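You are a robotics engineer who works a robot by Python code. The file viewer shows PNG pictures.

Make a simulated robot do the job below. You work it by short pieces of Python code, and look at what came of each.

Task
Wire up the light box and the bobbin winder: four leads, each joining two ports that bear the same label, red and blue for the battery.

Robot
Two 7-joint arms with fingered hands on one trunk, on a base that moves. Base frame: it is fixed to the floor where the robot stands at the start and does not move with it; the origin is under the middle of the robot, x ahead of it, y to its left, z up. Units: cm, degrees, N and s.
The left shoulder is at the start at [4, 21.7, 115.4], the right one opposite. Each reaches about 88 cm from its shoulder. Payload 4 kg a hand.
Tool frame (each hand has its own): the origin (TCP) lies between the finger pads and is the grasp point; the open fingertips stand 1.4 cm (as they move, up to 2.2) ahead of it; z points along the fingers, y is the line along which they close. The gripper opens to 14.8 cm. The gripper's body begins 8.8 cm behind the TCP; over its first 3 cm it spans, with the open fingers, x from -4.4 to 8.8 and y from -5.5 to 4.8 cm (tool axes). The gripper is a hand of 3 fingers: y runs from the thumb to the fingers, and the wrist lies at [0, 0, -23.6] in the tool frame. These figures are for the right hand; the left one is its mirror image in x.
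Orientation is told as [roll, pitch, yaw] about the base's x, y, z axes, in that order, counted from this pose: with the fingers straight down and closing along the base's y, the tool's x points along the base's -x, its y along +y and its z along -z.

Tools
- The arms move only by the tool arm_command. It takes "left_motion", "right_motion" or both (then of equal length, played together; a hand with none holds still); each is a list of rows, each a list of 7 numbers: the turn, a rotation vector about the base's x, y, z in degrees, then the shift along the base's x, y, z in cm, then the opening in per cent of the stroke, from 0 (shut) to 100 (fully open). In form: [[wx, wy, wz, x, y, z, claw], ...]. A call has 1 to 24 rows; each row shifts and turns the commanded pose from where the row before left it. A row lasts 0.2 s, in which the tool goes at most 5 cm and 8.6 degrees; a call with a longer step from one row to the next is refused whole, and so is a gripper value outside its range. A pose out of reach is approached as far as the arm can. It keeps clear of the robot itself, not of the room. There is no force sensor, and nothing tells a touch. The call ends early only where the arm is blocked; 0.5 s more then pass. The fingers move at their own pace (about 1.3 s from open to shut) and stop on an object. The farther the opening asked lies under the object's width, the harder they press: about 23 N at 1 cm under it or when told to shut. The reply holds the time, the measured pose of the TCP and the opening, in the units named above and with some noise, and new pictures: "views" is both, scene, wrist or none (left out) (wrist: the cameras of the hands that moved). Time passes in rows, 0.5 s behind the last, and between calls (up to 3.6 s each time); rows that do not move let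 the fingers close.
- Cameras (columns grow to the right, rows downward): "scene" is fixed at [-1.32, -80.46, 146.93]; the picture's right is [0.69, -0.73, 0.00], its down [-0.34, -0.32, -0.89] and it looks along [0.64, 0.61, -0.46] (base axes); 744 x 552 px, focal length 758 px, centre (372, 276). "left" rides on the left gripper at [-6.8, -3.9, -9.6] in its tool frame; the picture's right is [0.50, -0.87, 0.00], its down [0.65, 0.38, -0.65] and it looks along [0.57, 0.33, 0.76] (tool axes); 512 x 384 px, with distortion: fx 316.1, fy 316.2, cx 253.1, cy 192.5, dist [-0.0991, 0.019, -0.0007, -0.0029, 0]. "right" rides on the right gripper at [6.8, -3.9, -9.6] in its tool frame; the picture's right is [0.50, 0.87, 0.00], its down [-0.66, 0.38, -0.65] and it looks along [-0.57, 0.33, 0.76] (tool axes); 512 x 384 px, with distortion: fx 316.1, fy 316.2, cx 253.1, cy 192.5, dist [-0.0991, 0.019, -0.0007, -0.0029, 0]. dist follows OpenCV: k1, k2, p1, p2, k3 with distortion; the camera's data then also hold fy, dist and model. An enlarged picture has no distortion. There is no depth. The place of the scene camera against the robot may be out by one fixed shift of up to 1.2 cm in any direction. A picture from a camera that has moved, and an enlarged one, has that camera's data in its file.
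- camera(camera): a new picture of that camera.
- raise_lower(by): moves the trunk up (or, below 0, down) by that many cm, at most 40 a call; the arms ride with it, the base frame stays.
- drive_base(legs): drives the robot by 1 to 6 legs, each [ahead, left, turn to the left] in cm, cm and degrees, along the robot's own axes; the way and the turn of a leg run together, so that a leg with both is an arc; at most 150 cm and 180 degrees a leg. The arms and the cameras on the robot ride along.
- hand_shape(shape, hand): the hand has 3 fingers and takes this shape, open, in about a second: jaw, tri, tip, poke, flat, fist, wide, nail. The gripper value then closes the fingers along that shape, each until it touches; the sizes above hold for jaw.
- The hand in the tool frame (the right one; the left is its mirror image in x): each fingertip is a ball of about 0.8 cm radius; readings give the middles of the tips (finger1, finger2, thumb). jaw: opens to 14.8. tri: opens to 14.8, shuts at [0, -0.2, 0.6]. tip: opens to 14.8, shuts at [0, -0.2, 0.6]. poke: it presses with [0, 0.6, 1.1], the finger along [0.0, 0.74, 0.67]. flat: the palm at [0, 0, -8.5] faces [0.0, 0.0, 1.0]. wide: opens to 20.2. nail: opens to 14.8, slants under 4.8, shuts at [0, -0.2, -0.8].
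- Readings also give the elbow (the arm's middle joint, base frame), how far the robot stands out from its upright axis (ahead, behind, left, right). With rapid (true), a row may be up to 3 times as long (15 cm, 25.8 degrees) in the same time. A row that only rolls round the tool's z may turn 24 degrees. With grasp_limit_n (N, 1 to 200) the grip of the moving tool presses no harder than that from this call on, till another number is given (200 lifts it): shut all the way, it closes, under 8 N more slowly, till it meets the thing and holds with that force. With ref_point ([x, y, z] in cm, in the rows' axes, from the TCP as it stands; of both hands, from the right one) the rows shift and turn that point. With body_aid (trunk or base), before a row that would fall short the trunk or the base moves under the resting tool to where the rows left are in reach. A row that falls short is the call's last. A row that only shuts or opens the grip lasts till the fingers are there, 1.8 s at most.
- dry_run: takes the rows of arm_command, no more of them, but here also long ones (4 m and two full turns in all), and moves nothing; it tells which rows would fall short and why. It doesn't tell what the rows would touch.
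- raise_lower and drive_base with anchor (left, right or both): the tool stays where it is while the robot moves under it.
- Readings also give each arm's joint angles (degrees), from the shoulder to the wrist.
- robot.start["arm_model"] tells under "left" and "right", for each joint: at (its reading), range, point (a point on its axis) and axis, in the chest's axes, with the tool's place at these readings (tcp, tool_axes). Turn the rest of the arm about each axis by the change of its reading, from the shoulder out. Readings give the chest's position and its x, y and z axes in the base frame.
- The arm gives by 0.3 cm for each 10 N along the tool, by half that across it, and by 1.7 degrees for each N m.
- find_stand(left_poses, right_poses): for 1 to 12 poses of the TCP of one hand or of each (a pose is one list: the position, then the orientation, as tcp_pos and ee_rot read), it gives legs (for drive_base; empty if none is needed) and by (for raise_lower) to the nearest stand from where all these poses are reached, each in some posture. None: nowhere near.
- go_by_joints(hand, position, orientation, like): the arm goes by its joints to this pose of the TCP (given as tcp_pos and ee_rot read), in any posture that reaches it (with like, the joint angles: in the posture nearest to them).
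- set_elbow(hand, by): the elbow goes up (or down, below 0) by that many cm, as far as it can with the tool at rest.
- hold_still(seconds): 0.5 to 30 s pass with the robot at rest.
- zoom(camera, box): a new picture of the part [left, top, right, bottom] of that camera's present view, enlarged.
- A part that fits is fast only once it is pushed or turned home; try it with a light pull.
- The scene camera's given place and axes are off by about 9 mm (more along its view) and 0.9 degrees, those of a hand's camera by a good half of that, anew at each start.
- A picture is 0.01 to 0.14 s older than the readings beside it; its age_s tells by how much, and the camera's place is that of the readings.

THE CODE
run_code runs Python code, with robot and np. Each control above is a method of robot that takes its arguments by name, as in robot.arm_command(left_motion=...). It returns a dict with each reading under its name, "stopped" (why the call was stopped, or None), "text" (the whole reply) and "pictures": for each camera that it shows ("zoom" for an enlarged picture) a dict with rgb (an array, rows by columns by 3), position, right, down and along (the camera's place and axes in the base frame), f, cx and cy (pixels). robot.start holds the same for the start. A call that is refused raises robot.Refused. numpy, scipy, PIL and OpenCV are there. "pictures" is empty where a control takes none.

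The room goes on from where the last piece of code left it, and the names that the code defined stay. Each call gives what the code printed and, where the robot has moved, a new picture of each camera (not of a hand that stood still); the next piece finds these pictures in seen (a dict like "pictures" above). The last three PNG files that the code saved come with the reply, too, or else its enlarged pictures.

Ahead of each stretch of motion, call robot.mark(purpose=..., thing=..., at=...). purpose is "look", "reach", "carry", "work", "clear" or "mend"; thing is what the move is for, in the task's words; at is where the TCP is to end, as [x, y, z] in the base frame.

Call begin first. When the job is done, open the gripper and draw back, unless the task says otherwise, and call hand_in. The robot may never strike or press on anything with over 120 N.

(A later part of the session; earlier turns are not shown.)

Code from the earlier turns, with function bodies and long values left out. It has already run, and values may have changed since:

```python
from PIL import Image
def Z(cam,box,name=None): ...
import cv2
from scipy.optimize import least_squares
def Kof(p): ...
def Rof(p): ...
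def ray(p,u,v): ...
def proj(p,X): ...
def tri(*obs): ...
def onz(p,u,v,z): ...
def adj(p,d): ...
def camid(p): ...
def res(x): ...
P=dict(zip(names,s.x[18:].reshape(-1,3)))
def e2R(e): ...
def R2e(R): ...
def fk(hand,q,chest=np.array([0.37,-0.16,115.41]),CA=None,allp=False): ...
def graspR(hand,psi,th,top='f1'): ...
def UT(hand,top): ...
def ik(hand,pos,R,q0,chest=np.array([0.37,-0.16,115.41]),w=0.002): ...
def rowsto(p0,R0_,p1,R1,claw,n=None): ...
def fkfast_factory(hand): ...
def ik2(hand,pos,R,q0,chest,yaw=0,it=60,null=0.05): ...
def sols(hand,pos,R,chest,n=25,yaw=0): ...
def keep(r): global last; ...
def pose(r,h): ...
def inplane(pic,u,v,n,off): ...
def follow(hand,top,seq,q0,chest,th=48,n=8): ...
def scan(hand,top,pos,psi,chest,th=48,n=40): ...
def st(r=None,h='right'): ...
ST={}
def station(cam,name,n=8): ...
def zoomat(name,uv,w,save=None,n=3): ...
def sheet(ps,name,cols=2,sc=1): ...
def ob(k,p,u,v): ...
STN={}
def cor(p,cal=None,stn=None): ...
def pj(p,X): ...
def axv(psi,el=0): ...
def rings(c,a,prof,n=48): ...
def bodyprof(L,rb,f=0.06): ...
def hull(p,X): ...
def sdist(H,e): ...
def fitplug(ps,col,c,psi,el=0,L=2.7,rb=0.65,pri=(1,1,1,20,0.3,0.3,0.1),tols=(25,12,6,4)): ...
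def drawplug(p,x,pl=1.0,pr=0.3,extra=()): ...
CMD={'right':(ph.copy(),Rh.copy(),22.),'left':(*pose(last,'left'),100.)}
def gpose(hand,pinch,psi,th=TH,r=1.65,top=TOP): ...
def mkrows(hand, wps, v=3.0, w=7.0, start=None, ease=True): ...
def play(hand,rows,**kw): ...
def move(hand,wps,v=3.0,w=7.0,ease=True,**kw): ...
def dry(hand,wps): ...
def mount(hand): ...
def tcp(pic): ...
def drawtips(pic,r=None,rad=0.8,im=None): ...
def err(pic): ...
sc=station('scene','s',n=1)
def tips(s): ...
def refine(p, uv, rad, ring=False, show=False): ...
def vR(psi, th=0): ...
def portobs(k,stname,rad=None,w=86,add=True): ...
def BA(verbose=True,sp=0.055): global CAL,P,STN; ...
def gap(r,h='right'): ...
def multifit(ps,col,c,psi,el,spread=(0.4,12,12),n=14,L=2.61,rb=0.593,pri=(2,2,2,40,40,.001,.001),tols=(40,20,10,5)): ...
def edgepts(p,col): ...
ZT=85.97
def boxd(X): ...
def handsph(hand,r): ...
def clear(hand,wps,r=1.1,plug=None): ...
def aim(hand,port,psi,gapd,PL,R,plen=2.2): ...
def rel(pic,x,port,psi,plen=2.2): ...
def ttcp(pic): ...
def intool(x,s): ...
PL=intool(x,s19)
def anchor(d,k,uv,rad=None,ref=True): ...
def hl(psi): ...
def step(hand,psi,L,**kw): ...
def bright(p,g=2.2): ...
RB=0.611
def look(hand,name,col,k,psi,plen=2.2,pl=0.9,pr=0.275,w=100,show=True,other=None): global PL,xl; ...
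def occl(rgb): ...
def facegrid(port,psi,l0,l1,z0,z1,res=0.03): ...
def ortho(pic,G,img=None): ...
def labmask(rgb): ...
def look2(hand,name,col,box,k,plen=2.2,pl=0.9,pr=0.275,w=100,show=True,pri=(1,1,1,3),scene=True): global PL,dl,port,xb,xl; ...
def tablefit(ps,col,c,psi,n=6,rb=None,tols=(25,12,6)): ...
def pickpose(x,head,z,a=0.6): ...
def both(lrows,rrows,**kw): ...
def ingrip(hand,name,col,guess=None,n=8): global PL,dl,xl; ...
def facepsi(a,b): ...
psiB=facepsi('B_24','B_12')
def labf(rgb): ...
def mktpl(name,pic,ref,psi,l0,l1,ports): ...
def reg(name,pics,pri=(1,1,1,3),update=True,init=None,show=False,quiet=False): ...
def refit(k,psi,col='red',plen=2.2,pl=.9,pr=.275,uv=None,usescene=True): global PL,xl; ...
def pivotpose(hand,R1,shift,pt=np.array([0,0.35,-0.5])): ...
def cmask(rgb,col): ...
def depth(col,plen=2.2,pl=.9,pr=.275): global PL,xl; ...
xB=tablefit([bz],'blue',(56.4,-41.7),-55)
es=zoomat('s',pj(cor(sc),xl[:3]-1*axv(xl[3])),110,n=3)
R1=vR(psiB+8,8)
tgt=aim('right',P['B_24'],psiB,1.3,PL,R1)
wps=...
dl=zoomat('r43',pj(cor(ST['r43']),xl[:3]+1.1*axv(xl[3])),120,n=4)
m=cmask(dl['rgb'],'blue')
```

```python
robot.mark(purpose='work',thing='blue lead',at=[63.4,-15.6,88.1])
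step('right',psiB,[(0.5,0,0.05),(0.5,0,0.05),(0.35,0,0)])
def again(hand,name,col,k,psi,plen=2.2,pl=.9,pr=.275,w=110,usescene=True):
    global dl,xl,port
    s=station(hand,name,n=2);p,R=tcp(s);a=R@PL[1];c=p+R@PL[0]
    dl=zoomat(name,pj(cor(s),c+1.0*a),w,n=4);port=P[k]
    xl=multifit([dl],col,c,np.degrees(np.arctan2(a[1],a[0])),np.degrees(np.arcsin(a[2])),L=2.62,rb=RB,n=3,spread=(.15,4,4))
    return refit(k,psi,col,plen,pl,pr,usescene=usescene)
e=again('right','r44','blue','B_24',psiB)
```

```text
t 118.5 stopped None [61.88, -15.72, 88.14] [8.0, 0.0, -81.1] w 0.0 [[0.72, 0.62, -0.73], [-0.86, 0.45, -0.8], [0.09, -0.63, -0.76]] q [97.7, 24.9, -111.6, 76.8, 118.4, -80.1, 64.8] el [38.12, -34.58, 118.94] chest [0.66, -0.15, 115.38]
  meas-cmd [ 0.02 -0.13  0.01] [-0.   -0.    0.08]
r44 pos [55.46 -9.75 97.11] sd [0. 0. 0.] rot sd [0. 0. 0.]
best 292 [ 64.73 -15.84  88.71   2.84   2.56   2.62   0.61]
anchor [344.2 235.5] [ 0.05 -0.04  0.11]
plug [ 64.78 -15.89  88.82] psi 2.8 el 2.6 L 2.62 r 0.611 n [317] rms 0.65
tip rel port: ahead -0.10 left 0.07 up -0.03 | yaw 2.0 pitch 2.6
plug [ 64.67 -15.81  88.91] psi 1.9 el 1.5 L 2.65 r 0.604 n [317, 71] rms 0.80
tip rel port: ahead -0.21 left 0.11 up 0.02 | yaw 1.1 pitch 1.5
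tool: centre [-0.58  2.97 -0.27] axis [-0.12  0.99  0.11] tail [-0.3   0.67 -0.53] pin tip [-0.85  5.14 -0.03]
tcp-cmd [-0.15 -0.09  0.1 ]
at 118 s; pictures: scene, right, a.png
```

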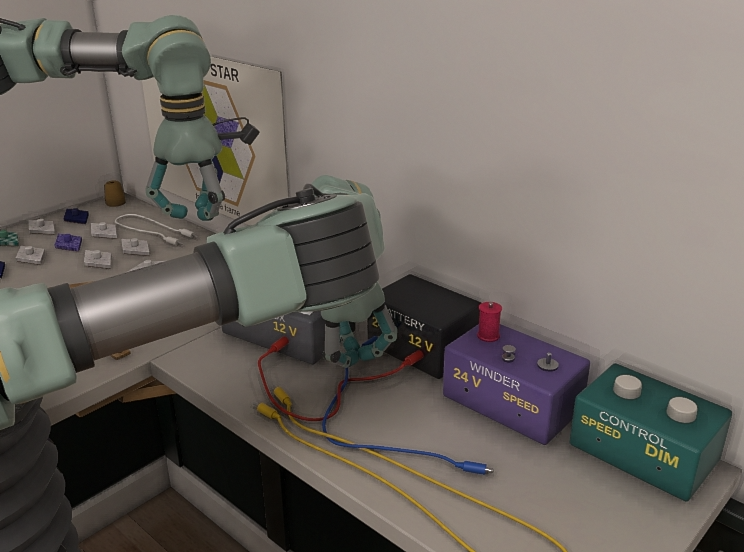

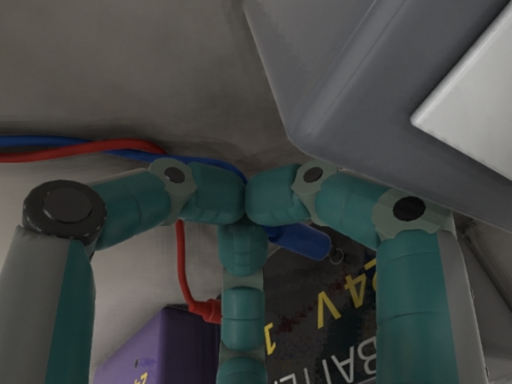

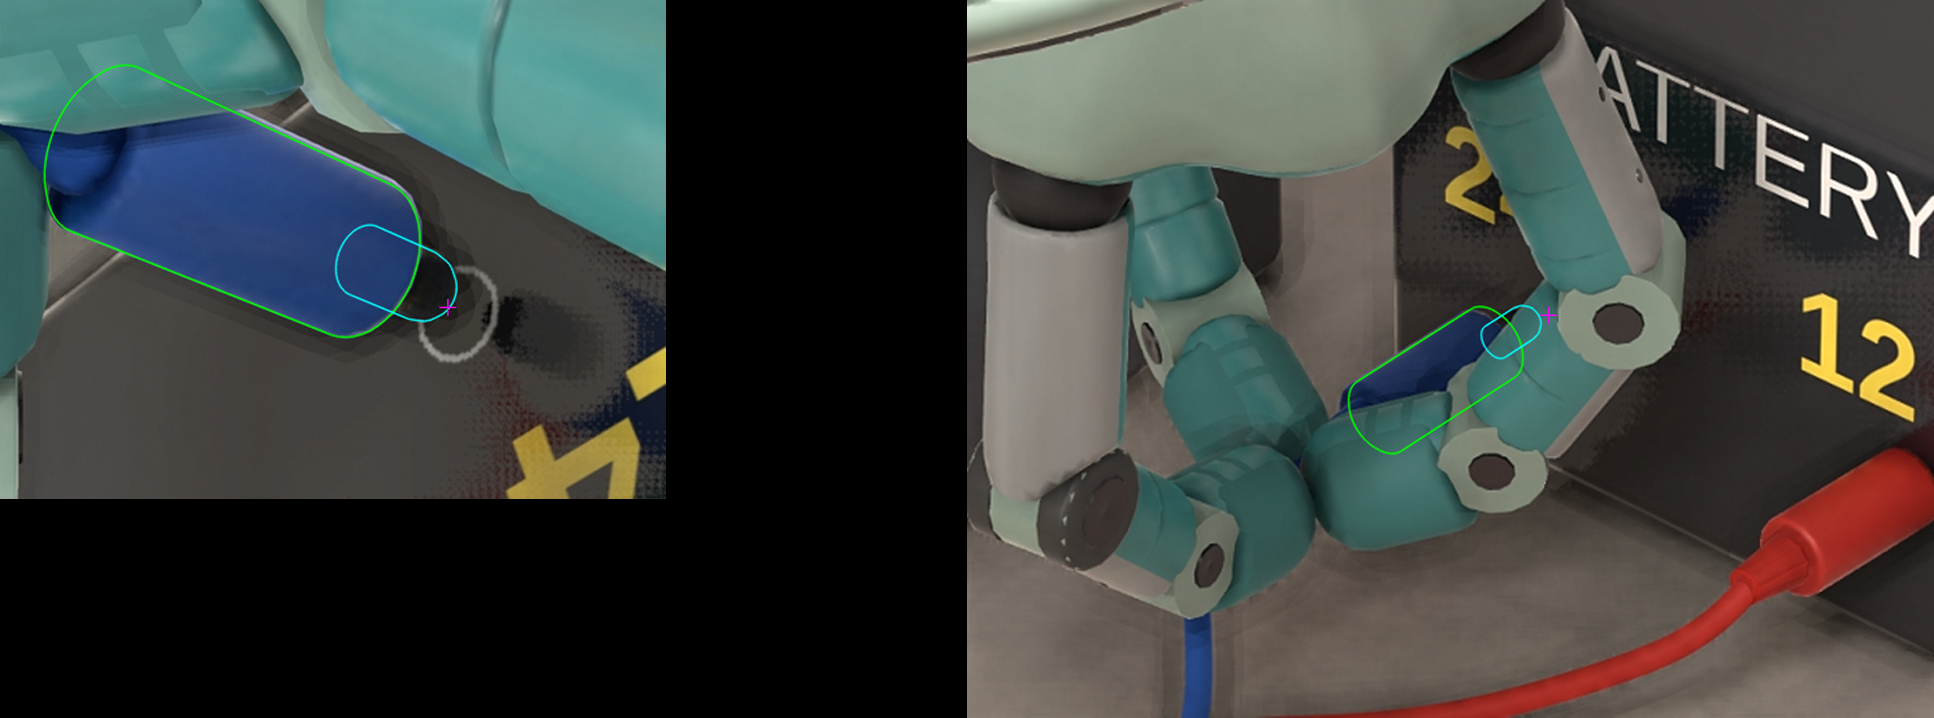

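```python
from scipy.ndimage import map_coordinates
def ringfit(d,X,psi,rs=(0.30,0.32),rng=30):
    q=cor(d);im=cv2.GaussianBlur(d['rgb'].astype(np.float32).mean(2),(0,0),0.8);h,l,u=hl(psi);t=np.linspace(0,2*np.pi,60,endpoint=False);C=np.outer(np.cos(t),l)+np.outer(np.sin(t),u)
    best=None
    for r in rs:
        U=[pj(q,X+(r+k)*C) for k in(0,-.055,.055)]
        def sc_(S):
            I=[map_coordinates(im,[(v[None,:,1]+S[:,1:2]),(v[None,:,0]+S[:,0:1])],order=1,mode='nearest') for v in U]
            return np.clip(I[0]-np.maximum(I[1],I[2]),0,30).mean(1)
        g=np.mgrid[-rng:rng+1,-rng:rng+1].reshape(2,-1).T.astype(float);S=g[sc_(g).argmax()]
        g=S+np.mgrid[-12:13,-12:13].reshape(2,-1).T*0.1;v=sc_(g);w=np.maximum(v-0.97*v.max(),0);S=(g*w[:,None]).sum(0)/w.sum()
        if best is None or v.max()>best[0]:best=(v.max(),r,pj(q,X)+S)
    return best
def anchor2(d,X,psi,rs=(0.29,0.305,0.32,0.335),rng=30):
    STN.pop(d['st'],None);b=ringfit(d,X,psi,rs,rng);q=cor(d)
    o,dr=ray(q,*b[2]);v=X-o;sh=v-dr*(v@dr);STN[d['st']]=np.r_[sh,0,0,0];print('ring score %.1f r %.3f'%b[:2],b[2],'shift',sh);return sh
def outline(q,x,pl,pr):
    a=axv(x[3],x[4]);L=x[5]
    Hb=hull(q,rings(x[:3],a,bodyprof(L,x[6])))
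    pin=[(L/2,pr)]+[(L/2+pl-pr+pr*np.sin(t),pr*np.cos(t)) for t in np.linspace(0,1.5,5)]
    Hp=hull(q,rings(x[:3],a,pin));Ht=hull(q,rings(x[:3],a,[(-L/2,.45),(-L/2-1.1,.36)]))
    return Hb,Hp,Ht
def samp(H,ds=4):
    H2=np.r_[H,H[:1]];s=np.r_[0,np.cumsum(np.linalg.norm(np.diff(H2,axis=0),axis=1))];t=np.arange(0,s[-1],ds)
    f=lambda t:np.c_[np.interp(t%s[-1],s,H2[:,0]),np.interp(t%s[-1],s,H2[:,1])]
    p=f(t);d=f(t+2)-f(t-2);d/=np.linalg.norm(d,axis=1)[:,None];n=np.c_[d[:,1],-d[:,0]]
    n*=np.sign(((p-H.mean(0))*n).sum(1))[:,None];return p,n
def handmask(rgb):
    f=cv2.GaussianBlur(rgb,(0,0),1).astype(float)+3
    m=((f[...,1]>f[...,0]*1.05)&(f[...,1]>=f[...,2]*0.93)).astype(np.uint8)
    m=cv2.morphologyEx(m,cv2.MORPH_OPEN,np.ones((5,5),np.uint8));return cv2.dilate(m,np.ones((11,11),np.uint8))
def gfit(ps,x,pl=.9,pr=.275,pri=(2,2,2,40,40,.001,.001),rngs=(7,5,3),usepin=False,quiet=False,thr=2.5):
    x=np.array(x,float);x0=x.copy();C=[cor(p) for p in ps];HM=[handmask(p['rgb']) for p in ps]
    IM=[cv2.GaussianBlur(np.sqrt(p['rgb'].astype(np.float32)+4)*11,(0,0),0.9) for p in ps]
    for rg in rngs:
        sel=[]
        for q,hm,im in zip(C,HM,IM):
            Hb,Hp,Ht=outline(q,x,pl,pr);out=[]
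            for H,oth in ((Hb,(Ht,)),(Hp,(Hb,))):
                p,n=samp(H);ok=np.ones(len(p),bool)
                for O in oth: ok&=sdist(O,p)>4
                if H is Hb: ok&=sdist(Hp,p)>1
                Hh,W=hm.shape;ok&=(p[:,0]>rg+2)&(p[:,1]>rg+2)&(p[:,0]<W-rg-3)&(p[:,1]<Hh-rg-3);p,n=p[ok],n[ok]
                ok=hm[np.int32(p[:,1]),np.int32(p[:,0])]==0;p,n=p[ok],n[ok]
                t=np.arange(-rg-1,rg+1.01,.25);X=p[:,None]+t[None,:,None]*n[:,None]
                V=np.stack([map_coordinates(im[...,c],[X[...,1],X[...,0]],order=1) for c in range(3)],-1)
                G=np.linalg.norm(V[:,8:]-V[:,:-8],axis=2)/2;tt=t[4:-4]
                e=[]
                for i in range(len(p)):
                    g=G[i];pk=[j for j in range(1,len(g)-1) if g[j]>=g[j-1] and g[j]>g[j+1] and g[j]>max(thr,0.55*g.max())]
                    if pk: e.append(p[i]+tt[pk[-1]]*n[i])
                out.append(np.array(e).reshape(-1,2))
            if not usepin: out[1]=out[1][:0]
            sel.append(out)
        def f(x):
            r=[]
            for q,(eb,ep) in zip(C,sel):
                Hb,Hp,_=outline(q,x,pl,pr)
                if len(eb): r.append(sdist(Hb,eb)/0.7)
                if len(ep): r.append(sdist(Hp,ep)/0.7)
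            return np.concatenate(r+[(x-x0)/np.array(pri)*3])
        s=least_squares(f,x,loss='cauchy',x_scale=[.1,.1,.1,2,2,.1,.05]);x=s.x
    if not quiet: print('gfit',x[:3],'psi %.1f el %.1f L %.2f r %.3f'%tuple(x[3:]),'n',[(len(a),len(b)) for a,b in sel],'med %.2f'%(0.7*np.median(np.abs(s.fun[:-7]))))
    global GSEL;GSEL=sel
    return x
def drawsel(im,sel):
    for e in sel:
        for u,v in e: cv2.circle(im,(int(round(u)),int(round(v))),1,(255,60,0),-1)
    return im
old=STN['r44'][:3].copy();sh=anchor2(dl,P['B_24'],psiB)
x=xl.copy();x[:3]+=sh-old;x[5:]=2.62,RB
x1=gfit([dl],x);rel(dl,x1,P['B_24'],psiB)
es=zoomat('s',pj(cor(sc),P['B_24']-2*axv(psiB)),90,n=6)
x2=gfit([dl,es],x1,pri=(2,2,2,40,40,.02,.03));rel(dl,x2,P['B_24'],psiB);intool(x2,dl)
sheet([drawsel(drawplug(bright(dl,1.8),x2,.9,.275,[P['B_24']]),GSEL[0]),drawsel(drawplug(bright(es,1.5),x2,.9,.275,[P['B_24']]),GSEL[1])],'a',sc=1.3)
```

```text
ring score 14.7 r 0.335 [354.01 240.84] shift [-0.02 -0.09  0.04]
gfit [ 64.31 -15.65  89.07] psi 1.2 el 0.8 L 2.62 r 0.611 n [(113, 0)] med 0.24
tip rel port: ahead -0.57 left 0.25 up 0.14 | yaw 0.4 pitch 0.8
gfit [ 64.3  -15.65  89.07] psi 1.1 el 0.6 L 2.62 r 0.611 n [(114, 0), (6, 0)] med 0.24
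tip rel port: ahead -0.57 left 0.25 up 0.14 | yaw 0.3 pitch 0.6
tool: centre [-0.33  2.75 -0.52] axis [-0.13  0.98  0.13] tail [-0.02  0.46 -0.82] pin tip [-0.63  4.91 -0.25]
at 118 s; pictures: a.png
```

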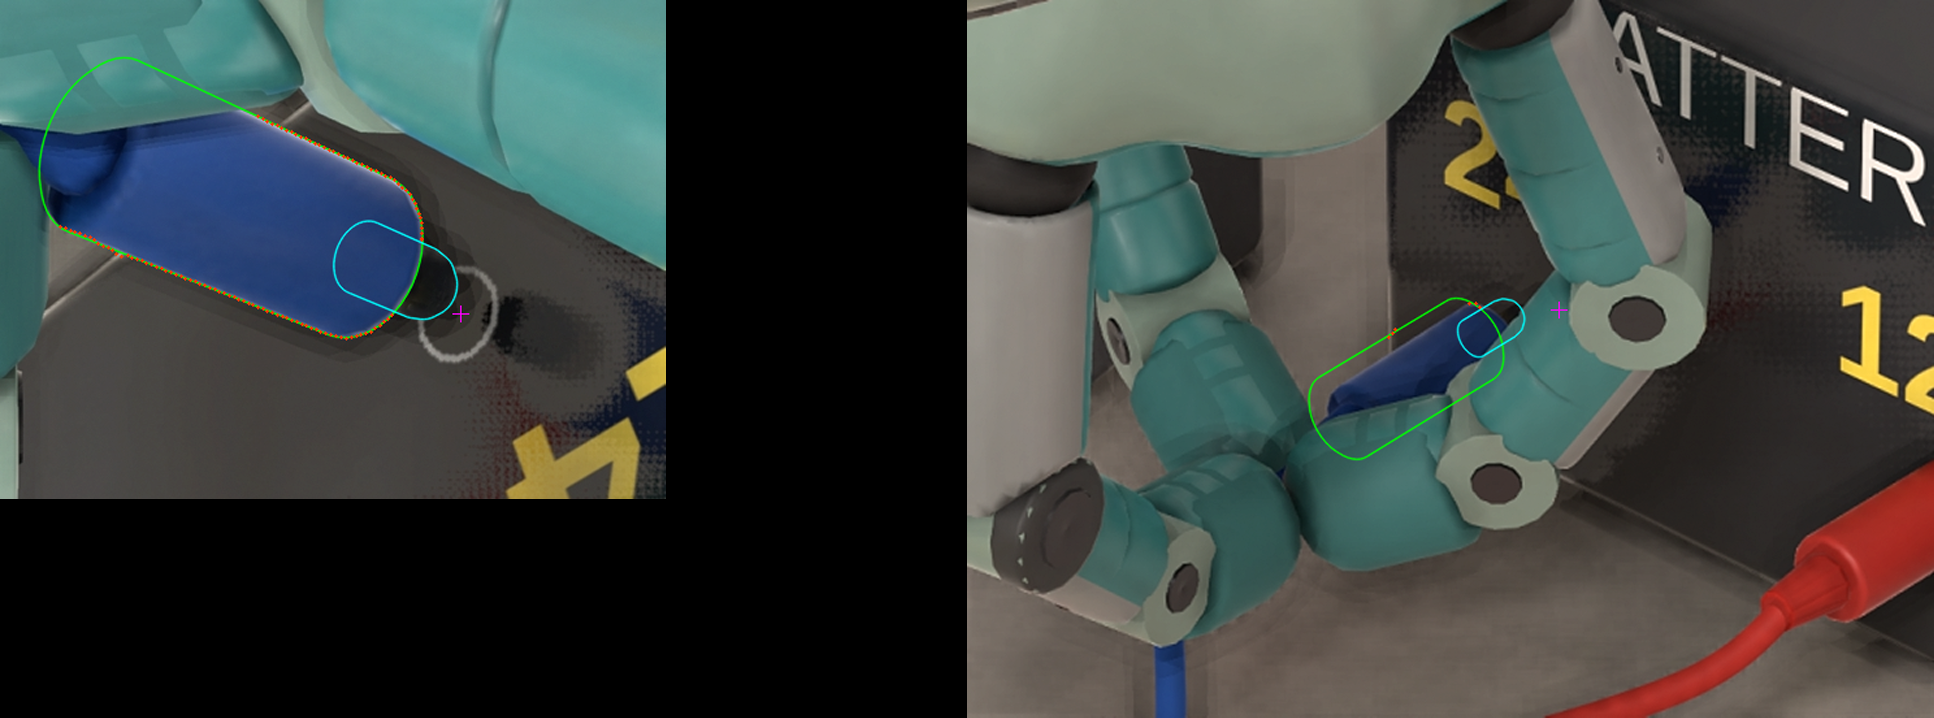

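```python
x=xl.copy();x[:3]+=sh-old;x[5:]=2.62,0.62
x2=gfit([dl,es],x,pri=(2,2,2,40,40,.05,.1),rngs=(9,6,4,3));rel(dl,x2,P['B_24'],psiB);intool(x2,dl)
sheet([drawsel(drawplug(bright(dl,1.8),x2,.9,.275,[P['B_24']]),GSEL[0]),drawsel(drawplug(bright(es,1.5),x2,.9,.275,[P['B_24']]),GSEL[1])],'a',sc=1.3)
# scene check on the seated red plug
er=zoomat('s',pj(cor(sc),P['B_12']-1.5*axv(psiB)),62*2,n=6)
xr=gfit([er],np.r_[P['B_12']-1.31*axv(psiB),psiB,0,2.62,.62],pri=(.3,.3,.3,3,3,.1,.1));rel(er,xr,P['B_12'],psiB,1.31)
sheet([drawsel(drawplug(bright(er,1.5),np.r_[P['B_12']-1.31*axv(psiB),psiB,0,2.62,.62],.9,.275,[P['B_12']]),GSEL[0])],'b',cols=1,sc=1.3)
```

```text
gfit [ 64.51 -15.78  88.91] psi 2.1 el 1.7 L 2.59 r 0.623 n [(114, 0), (39, 0)] med 0.24
tip rel port: ahead -0.37 left 0.15 up 0.02 | yaw 1.3 pitch 1.7
tool: centre [-0.5   2.91 -0.34] axis [-0.12  0.99  0.11] tail [-0.22  0.61 -0.59] pin tip [-0.76  5.08 -0.1 ]
gfit [ 65.89 -22.85  88.98] psi 0.8 el -1.2 L 2.61 r 0.625 n [(57, 0)] med 0.16
tip rel port: ahead 0.02 left 0.01 up 0.01 | yaw -0.1 pitch -1.2
at 118 s; pictures: a.png, b.png
```

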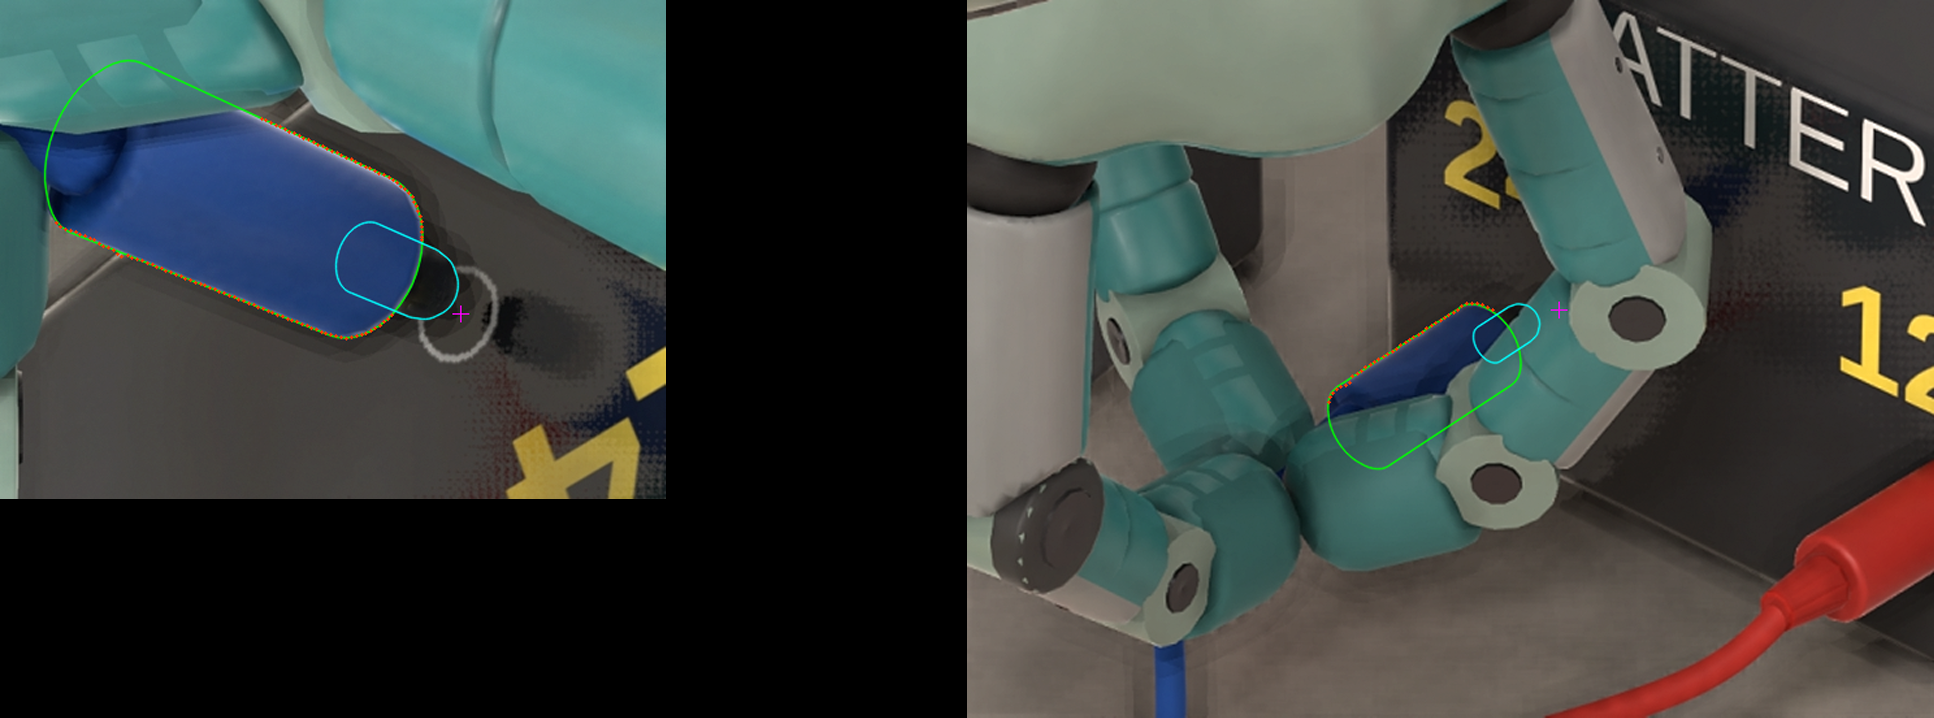

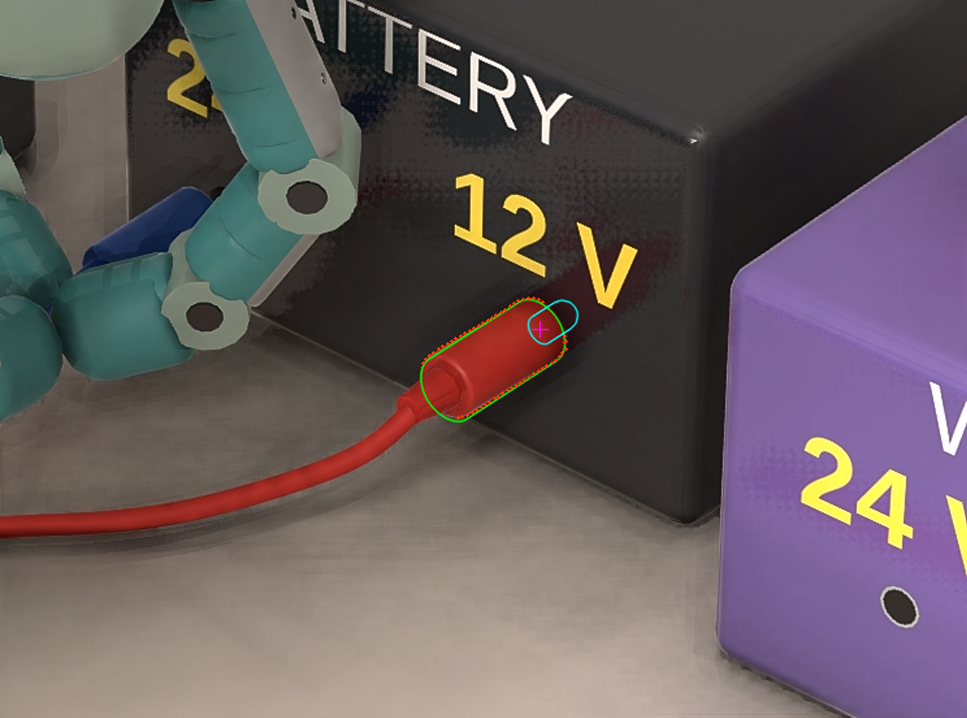

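```python
RG,LG=0.625,2.6
xl=x2;PL=intool(x2,dl)
def meas(hand,name,k,psi,plen=2.2,pl=.9,pr=.275,w=115,ring=True,scene=True,rs=(0.29,0.305,0.32,0.335),x0=None,sw=90,pri=None,usepin=False):
    global dl,xl,es,PL
    s=station(hand,name,n=2);p,R=tcp(s);a=R@PL[1];c=p+R@PL[0]
    dl=zoomat(name,pj(cor(s),c+1.0*a),w,n=4);sh=np.zeros(3)
    if ring: sh=anchor2(dl,P[k],psi,rs)
    x=np.r_[c+sh,np.degrees(np.arctan2(a[1],a[0])),np.degrees(np.arcsin(a[2])),LG,RG] if x0 is None else x0
    x=gfit([dl],x,pl,pr,rngs=(20,12,7,4,3),pri=pri or (2,2,2,40,40,.001,.001),usepin=usepin);e=rel(dl,x,P[k],psi,plen);ps=[dl]
    if scene:
        es=zoomat('s',pj(cor(sc),P[k]-1.7*axv(psi)),sw,n=6);ps=[dl,es]
        x=gfit(ps,x,pl,pr,pri=(2,2,2,40,40,.01,.01),rngs=(10,6,4,3),usepin=usepin);e=rel(dl,x,P[k],psi,plen)
    xl=x;PL=intool(x,dl);print('tcp-cmd',ttcp(dl)[0]-CMD[hand][0])
    sheet([drawsel(drawplug(bright(p_,1.6),x,pl,pr,[P[k]]),g_) for p_,g_ in zip(ps,GSEL)],'a',sc=1.3);return e
step('right',psiB,[(0.1,-0.13,-0.01),(0.2,0,0),(0.25,0,0),(0.25,0,0),(0.25,0,0),(0.2,0,0)])
e=meas('right','r45','B_24',psiB,ring=False)
```

```text
tool: centre [-0.5   2.91 -0.34] axis [-0.12  0.99  0.11] tail [-0.22  0.61 -0.59] pin tip [-0.76  5.08 -0.1 ]
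t 120.3 stopped None [62.9, -15.8, 87.86] [7.8, -0.1, -81.2] w 0.0 [[0.66, 0.51, -0.68], [-0.87, 0.38, -0.75], [0.04, -0.87, -0.71]] q [96.7, 23.7, -110.8, 72.6, 119.4, -80.9, 62.1] el [38.39, -33.58, 118.47] chest [0.56, 0.01, 115.36]
  meas-cmd [-0.21 -0.1  -0.26] [-0.13  0.18 -0.02]
r45 pos [56.66 -9.98 97.02] sd [0. 0. 0.] rot sd [0. 0. 0.]
gfit [ 65.43 -15.93  88.89] psi 1.3 el 1.6 L 2.60 r 0.625 n [(107, 0)] med 0.23
tip rel port: ahead 0.56 left -0.04 up -0.00 | yaw 0.5 pitch 1.6
gfit [ 65.43 -15.95  88.87] psi 2.4 el 2.7 L 2.60 r 0.625 n [(107, 0), (35, 0)] med 0.25
tip rel port: ahead 0.55 left -0.01 up 0.03 | yaw 1.6 pitch 2.7
tool: centre [-0.45  2.63 -0.46] axis [-0.11  0.99  0.09] tail [-0.19  0.32 -0.67] pin tip [-0.7   4.8  -0.27]
tcp-cmd [-0.26 -0.19 -0.07]
at 120 s; pictures: scene, right, a.png
```

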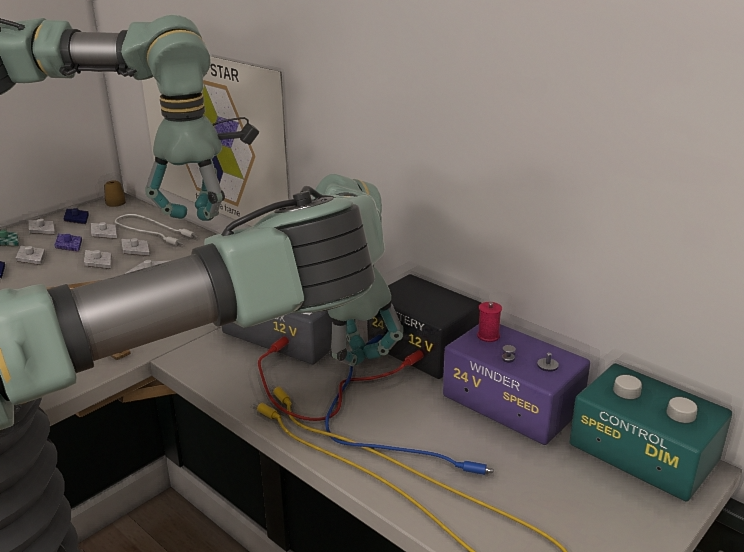

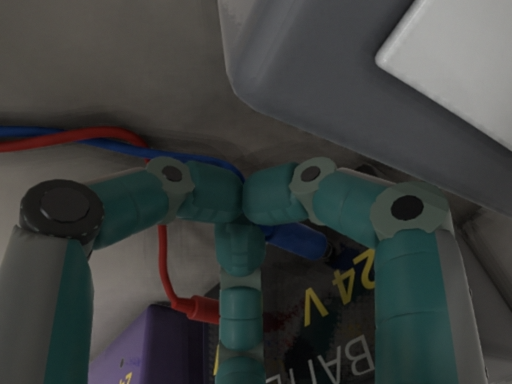

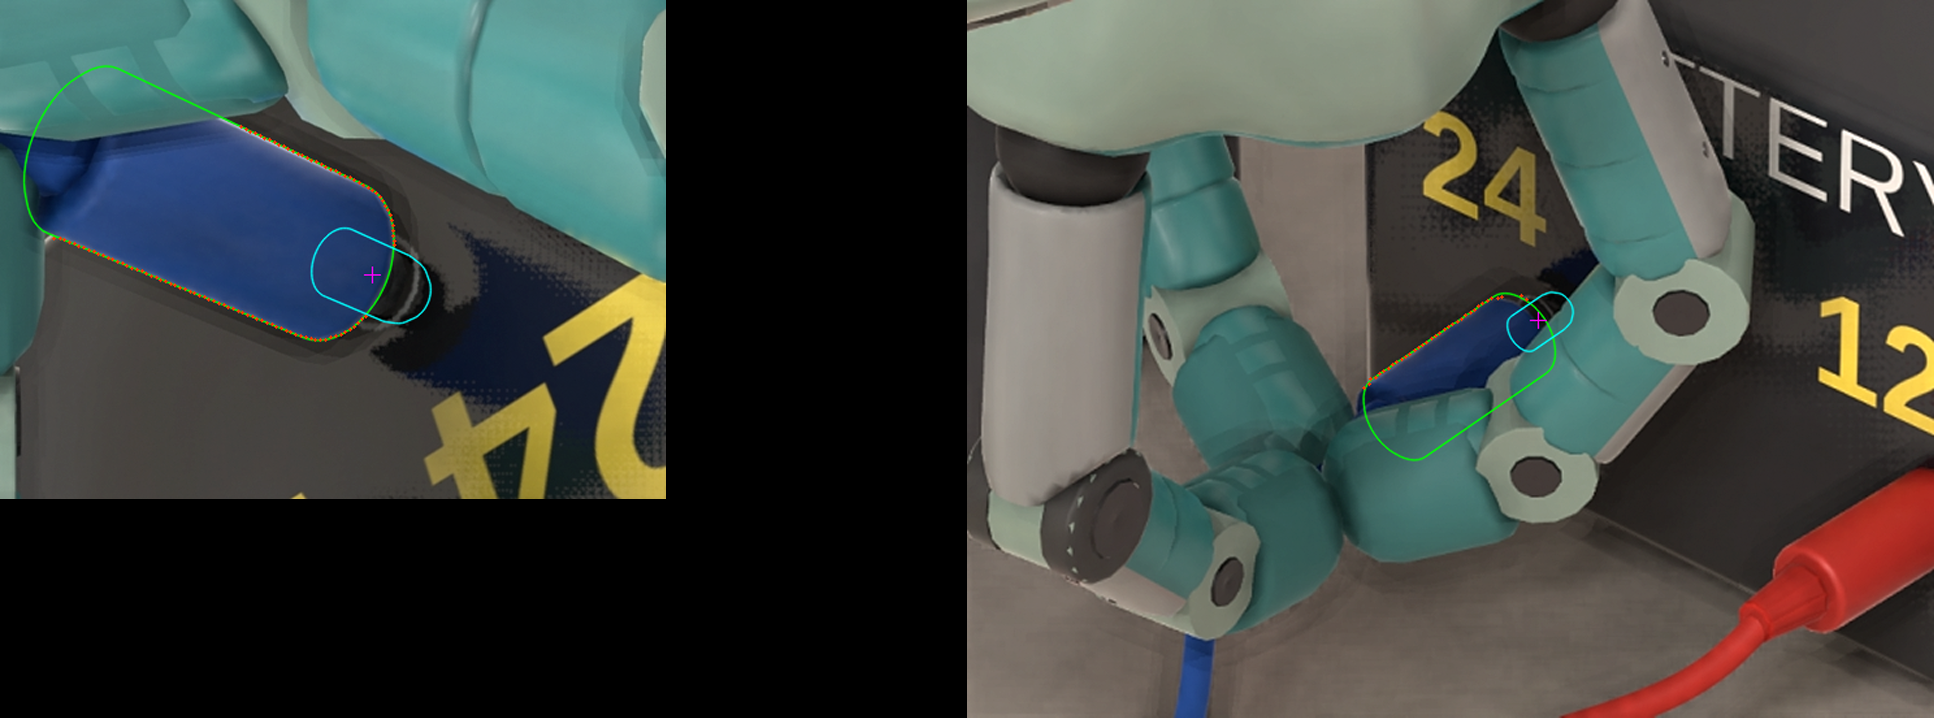

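```python
h,l,u=hl(psiB)
w1=pivotpose('right',vR(psiB+7,11.5),0.85*h)
S=handsph('right',0.9);print({k:round(float((d-S[:,3]).min()),2) for k,d in boxd(w1[0]-0.3*h+S[:,:3]@w1[1].T).items()})
move('right',[w1],v=0.22,w=1.5,ease=False)
e=meas('right','r46','B_24',psiB,ring=False)
```

```text
{'LB': 0.88, 'B': 0.07, 'W': 7.45, 'C': 25.39, 'wall': 10.15, 'spool': 9.99}
t 122.0 stopped None [63.64, -15.83, 88.01] [11.5, 0.0, -82.1] w 0.0 [[0.8, 0.37, -0.72], [-0.93, 0.36, -0.93], [-0.01, -0.87, -0.67]] q [96.7, 24.5, -110.9, 74.9, 114.5, -77.3, 64.6] el [38.17, -34.26, 118.17] chest [0.51, 0.02, 115.36]
  meas-cmd [-0.35 -0.15 -0.1 ] [ 0.   -0.    0.08]
r46 pos [56.93 -9.87 96.69] sd [0. 0. 0.] rot sd [0. 0. 0.]
gfit [ 66.   -15.99  88.84] psi 0.9 el 1.0 L 2.60 r 0.625 n [(94, 0)] med 0.24
tip rel port: ahead 1.12 left -0.12 up -0.08 | yaw 0.1 pitch 1.0
gfit [ 65.85 -15.89  88.95] psi 0.8 el 0.9 L 2.60 r 0.616 n [(92, 0), (37, 0)] med 0.21
tip rel port: ahead 0.97 left -0.02 up 0.03 | yaw -0.1 pitch 0.9
tool: centre [-0.37  2.39 -0.41] axis [-0.12  0.98  0.18] tail [-0.08  0.12 -0.84] pin tip [-0.64  4.54 -0.01]
tcp-cmd [-0.43 -0.15 -0.04]
at 122 s; pictures: scene, right, a.png
```

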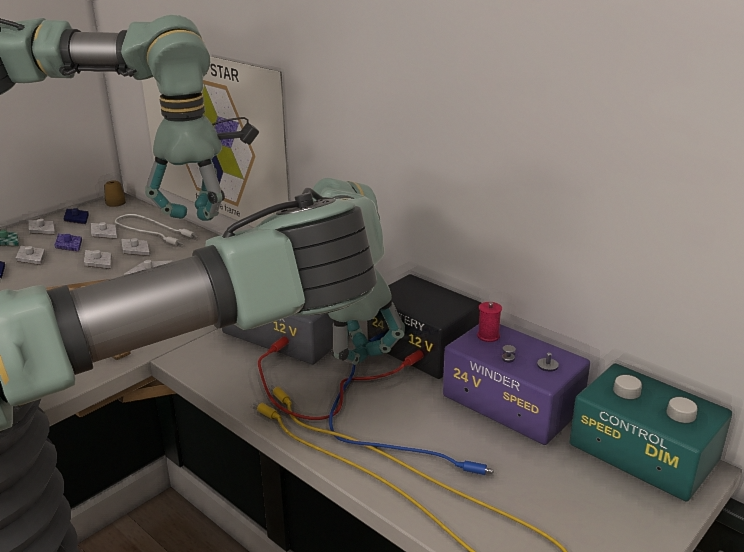

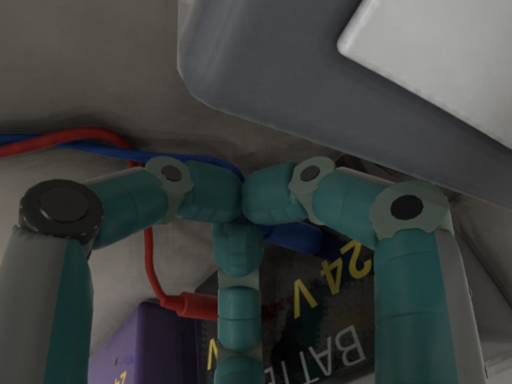

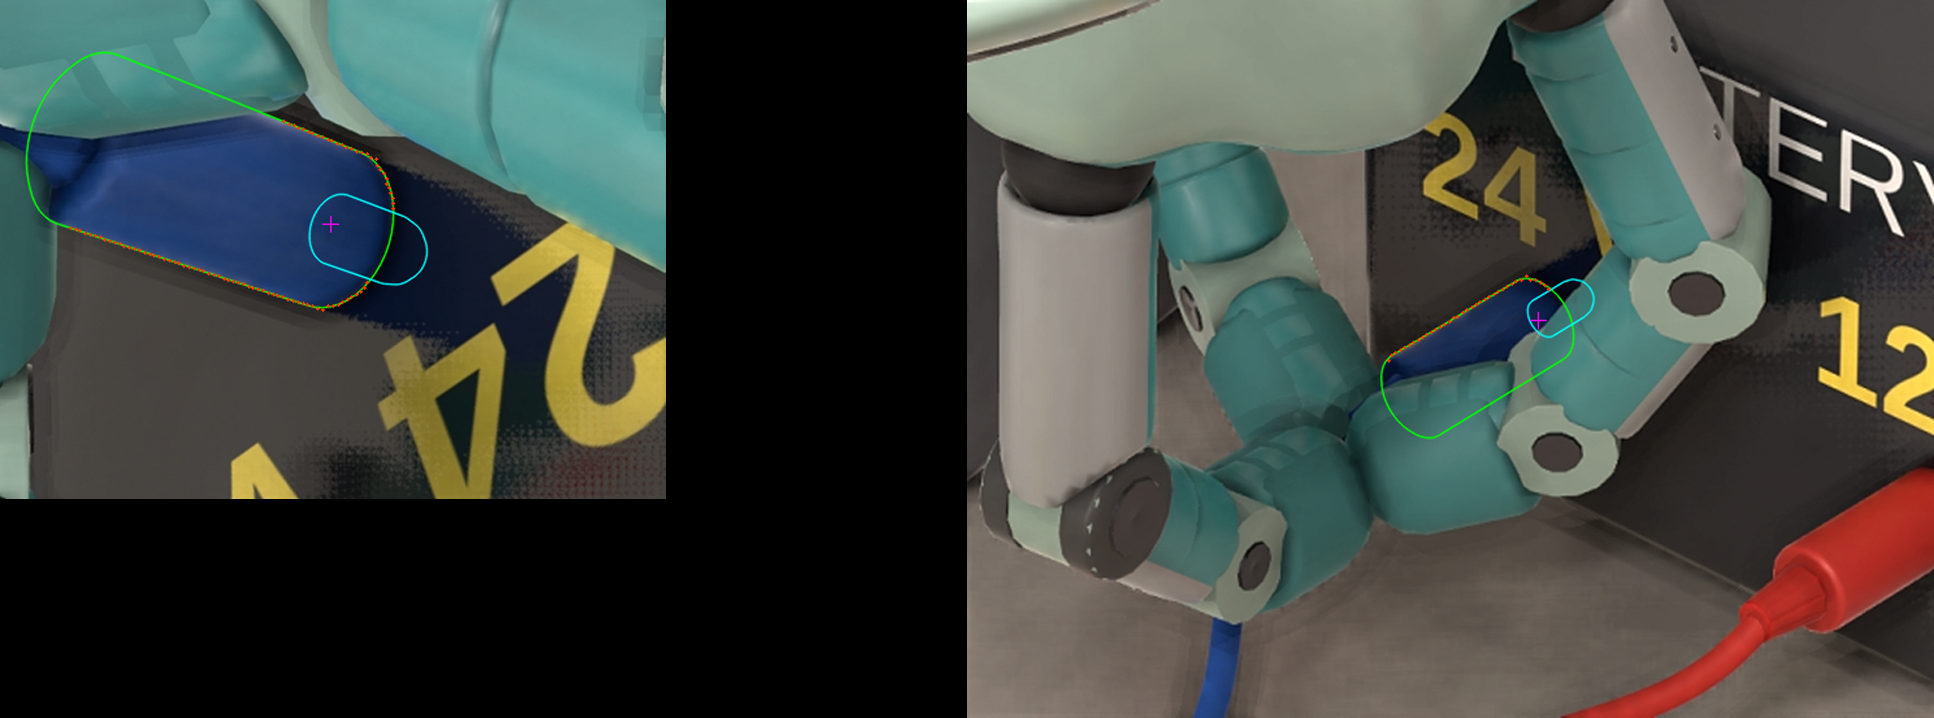

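```python
xseat=xl.copy()
step('right',psiB,[(-0.3,0,0),(-0.3,0,0),(-0.2,0,0)])
e=meas('right','r47','B_24',psiB,ring=False,x0=xseat)
```

```text
t 123.2 stopped None [63.25, -15.73, 88.07] [11.7, -0.1, -82.4] w 0.0 [[0.73, 0.5, -0.72], [-0.91, 0.36, -0.86], [-0.05, -0.86, -0.7]] q [97.2, 25.3, -111.2, 77.1, 113.6, -77.0, 66.1] el [38.15, -34.86, 118.58] chest [0.55, 0.02, 115.43]
  meas-cmd [ 0.06 -0.04 -0.04] [-0.07 -0.21 -0.22]
r47 pos [56.58 -9.91 96.79] sd [0. 0. 0.] rot sd [0. 0. 0.]
gfit [ 65.9  -15.88  89.08] psi 1.1 el 0.7 L 2.60 r 0.616 n [(97, 0)] med 0.25
tip rel port: ahead 1.02 left -0.01 up 0.16 | yaw 0.3 pitch 0.7
gfit [ 65.99 -15.95  89.01] psi 0.9 el 0.5 L 2.64 r 0.623 n [(98, 0), (36, 0)] med 0.24
tip rel port: ahead 1.11 left -0.09 up 0.07 | yaw 0.0 pitch 0.5
tool: centre [-0.44  2.82 -0.23] axis [-0.12  0.97  0.19] tail [-0.16  0.56 -0.68] pin tip [-0.7   4.97  0.19]
tcp-cmd [ 0.05 -0.19  0.09]
at 123 s; pictures: scene, right, a.png
```

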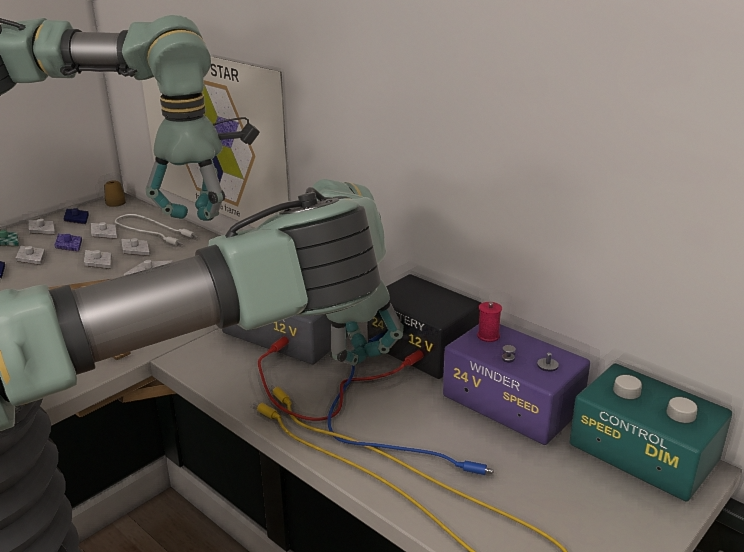

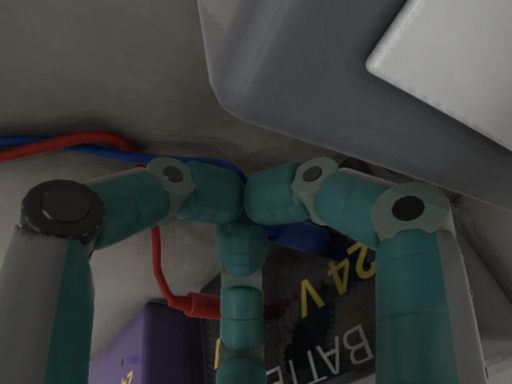

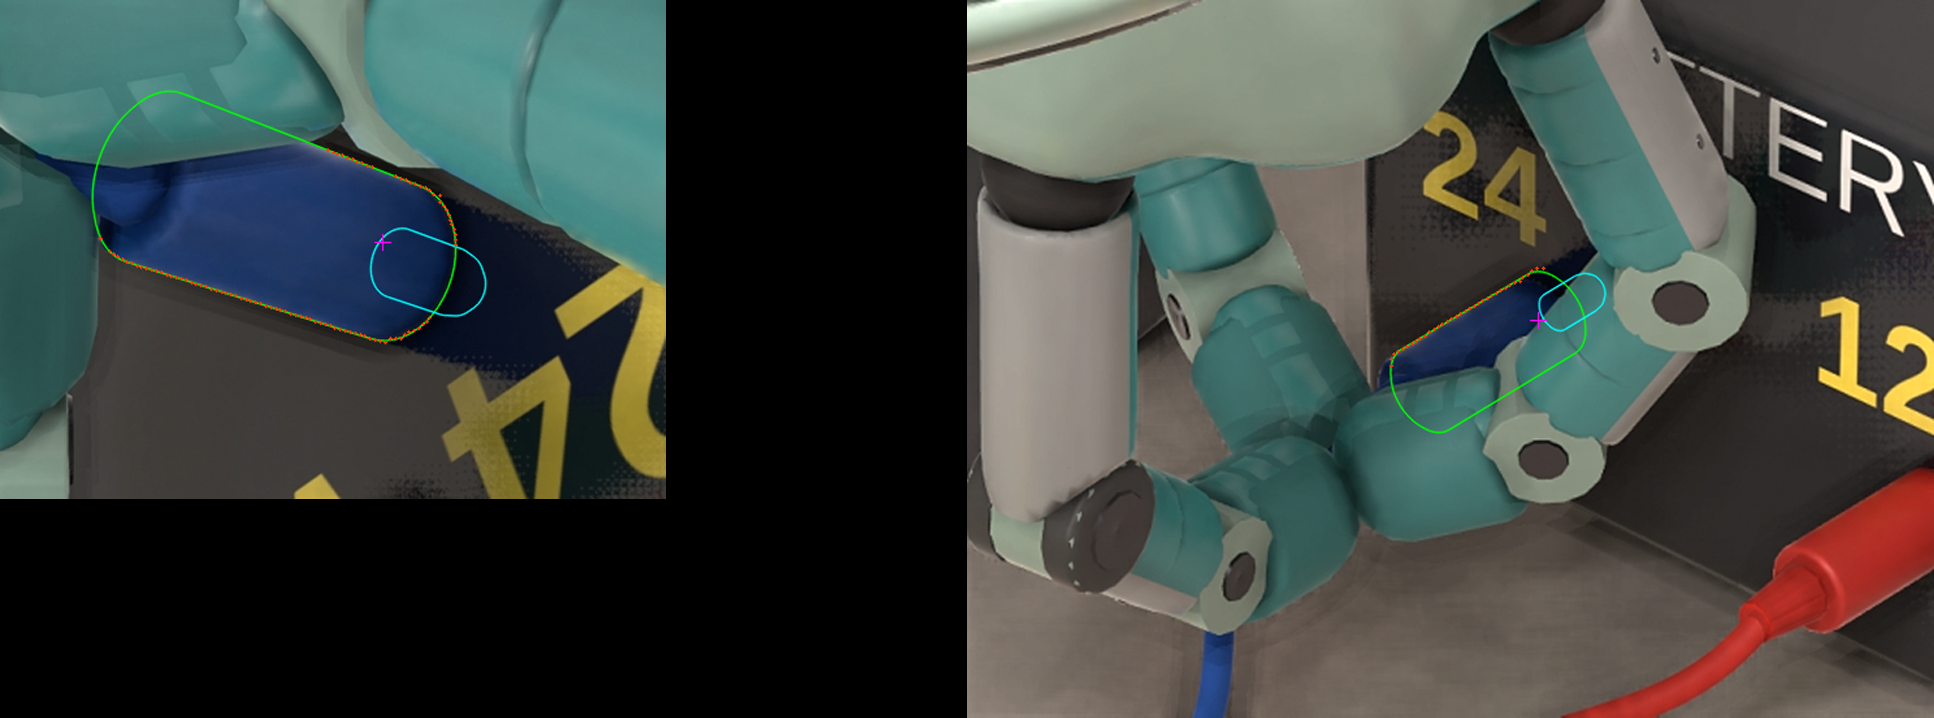

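```python
bz=zoomat('s',(462,462),100,n=8)
xB=tablefit([bz],'blue',xB[:2],xB[3],n=3)
xB=gfit([bz],np.r_[xB[:2],ZT+RG,xB[3],0,LG,RG],pri=(1,1,.001,40,.01,.001,.001),usepin=True)
def cordtrace(p,col,z,start,d0,n=12,ds=1.0):
    q=cor(p);m=cmask(p['rgb'],col).astype(np.float32);X=np.array(start,float);psi=d0;out=[]
    for i in range(n):
        A=psi+np.arange(-50,51,2.);Y=np.array([X+ds*axv(a) for a in A]);Y[:,2]=z[min(i,len(z)-1)];uv=pj(q,Y)
        v=map_coordinates(m,[uv[:,1],uv[:,0]],order=1);w=(v>1)*1.
        if w.sum()==0:break
        psi=(A*w).sum()/w.sum();X=X+ds*axv(psi);X[2]=z[min(i,len(z)-1)];out.append((X.copy(),psi))
    return out
tl=xB[:3]-2.33*axv(xB[3])
for X,a in cordtrace(bz,'blue',[86.45,86.3,86.25],tl,xB[3]+180,8): print(X,round(a-180,0))
sheet([drawplug(bright(bz,1.4),xB,.9,.275),bright(zoomat('s',(335,400),170,n=5),1.5)],'a',sc=1.1)
```

```text
table fit 233 [ 55.93 -40.79  86.57 -63.93]
gfit [ 55.9  -40.92  86.6 ] psi -62.9 el -0.0 L 2.60 r 0.644 n [(96, 30)] med 0.60
[ 55.1  -37.88  86.45] -105.0
[ 55.3 -36.9  86.3] -102.0
[ 55.09 -35.92  86.25] -78.0
[ 54.67 -35.01  86.25] -65.0
[ 54.18 -34.14  86.25] -61.0
[ 53.67 -33.28  86.25] -59.0
at 123 s; pictures: a.png
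```

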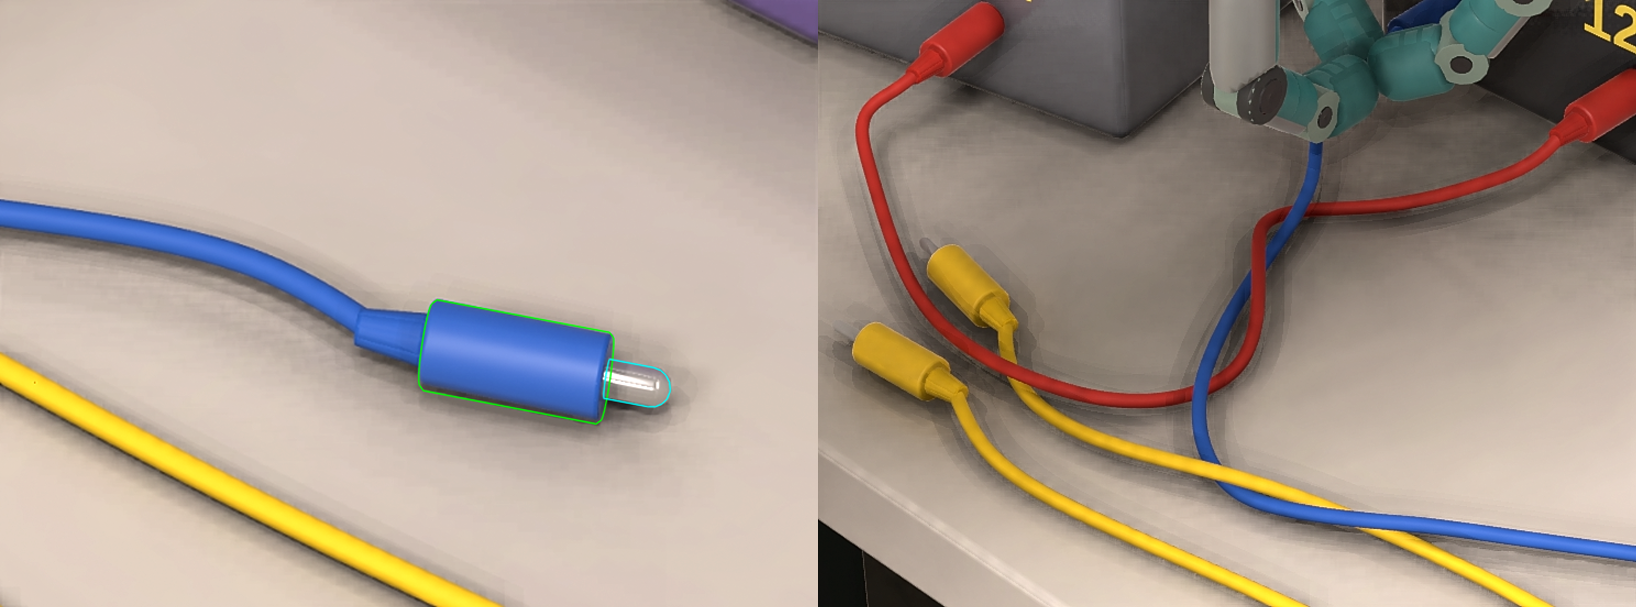

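```python
xB[:2]=(55.92,-40.82);xB[3]=-63.3
p,R,c=CMD['right'];head=xB[3]+12;g=pickpose(xB,head,85.75,0.85)+[0.03,0.05,0];Rg=vR(head,0)
robot.mark(purpose='clear',thing='blue lead',at=list(map(float,p+[-1.6,-0.6,3.6])))
rows=[[0,0,0,0,0,0,9],[0,0,0,-0.1,-0.1,0.4,12],[0,0,0,-0.3,-0.2,1.2,13],[0,0,0,-1.2,-0.3,2.0,16]]
play('right',rows)
wps=[(np.array([58.0,-23,93.2]),vR(-10,7),16),(g+[0,2.0,5.2],vR(head+5,0),16),(g+[0,0,2.6],Rg,16)]
clear('right',wps,r=1.9)
robot.mark(purpose='reach',thing='blue lead',at=list(map(float,g)))
rows=mkrows('right',wps,v=3.2,w=7)
rows+=mkrows('right',[(g,Rg,16)],v=1.0,w=6,start=wps[-1],ease=False)
play('right',rows)
s=station('right','r48',n=1)
sheet([drawplug(bright(zoomat('r48',(262,190),200,n=2),1.5),xB,.9,.275),bright(zoomat('s',(468,458),100,n=3),1.5)],'a',sc=1.1)
```

```text
t 125.3 stopped None [61.57, -16.31, 91.79] [11.7, 0.0, -82.4] w 2.22 [[1.7, 0.96, -0.82], [-1.9, 0.97, -0.78], [0.08, -1.95, -0.78]] q [101.6, 28.0, -111.2, 83.0, 116.2, -79.9, 69.3] el [37.0, -36.19, 121.22] chest [0.51, 0.03, 115.43]
  meas-cmd [-0.02 -0.02  0.08] [ 0.03 -0.2  -0.22]
{'LB': (2.08, 3, 0.03), 'B': (2.64, 9, 0.03)}
t 128.7 stopped None [54.67, -38.49, 85.94] [-0.1, 0.2, -141.1] w 2.34 [[1.7, 0.96, -0.82], [-1.76, 1.0, -0.82], [0.03, -1.85, -0.74]] q [102.6, 49.3, -122.7, 81.0, 125.5, -81.0, 101.3] el [29.64, -47.76, 119.24] chest [0.42, -0.05, 115.25]
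  meas-cmd [ 0.12 -0.18  0.19] [ 0.2  -0.09  0.2 ]
r48 pos [ 57.28 -31.22  95.61] sd [0. 0. 0.] rot sd [0. 0. 0.]
at 129 s; pictures: scene, right, a.png
```

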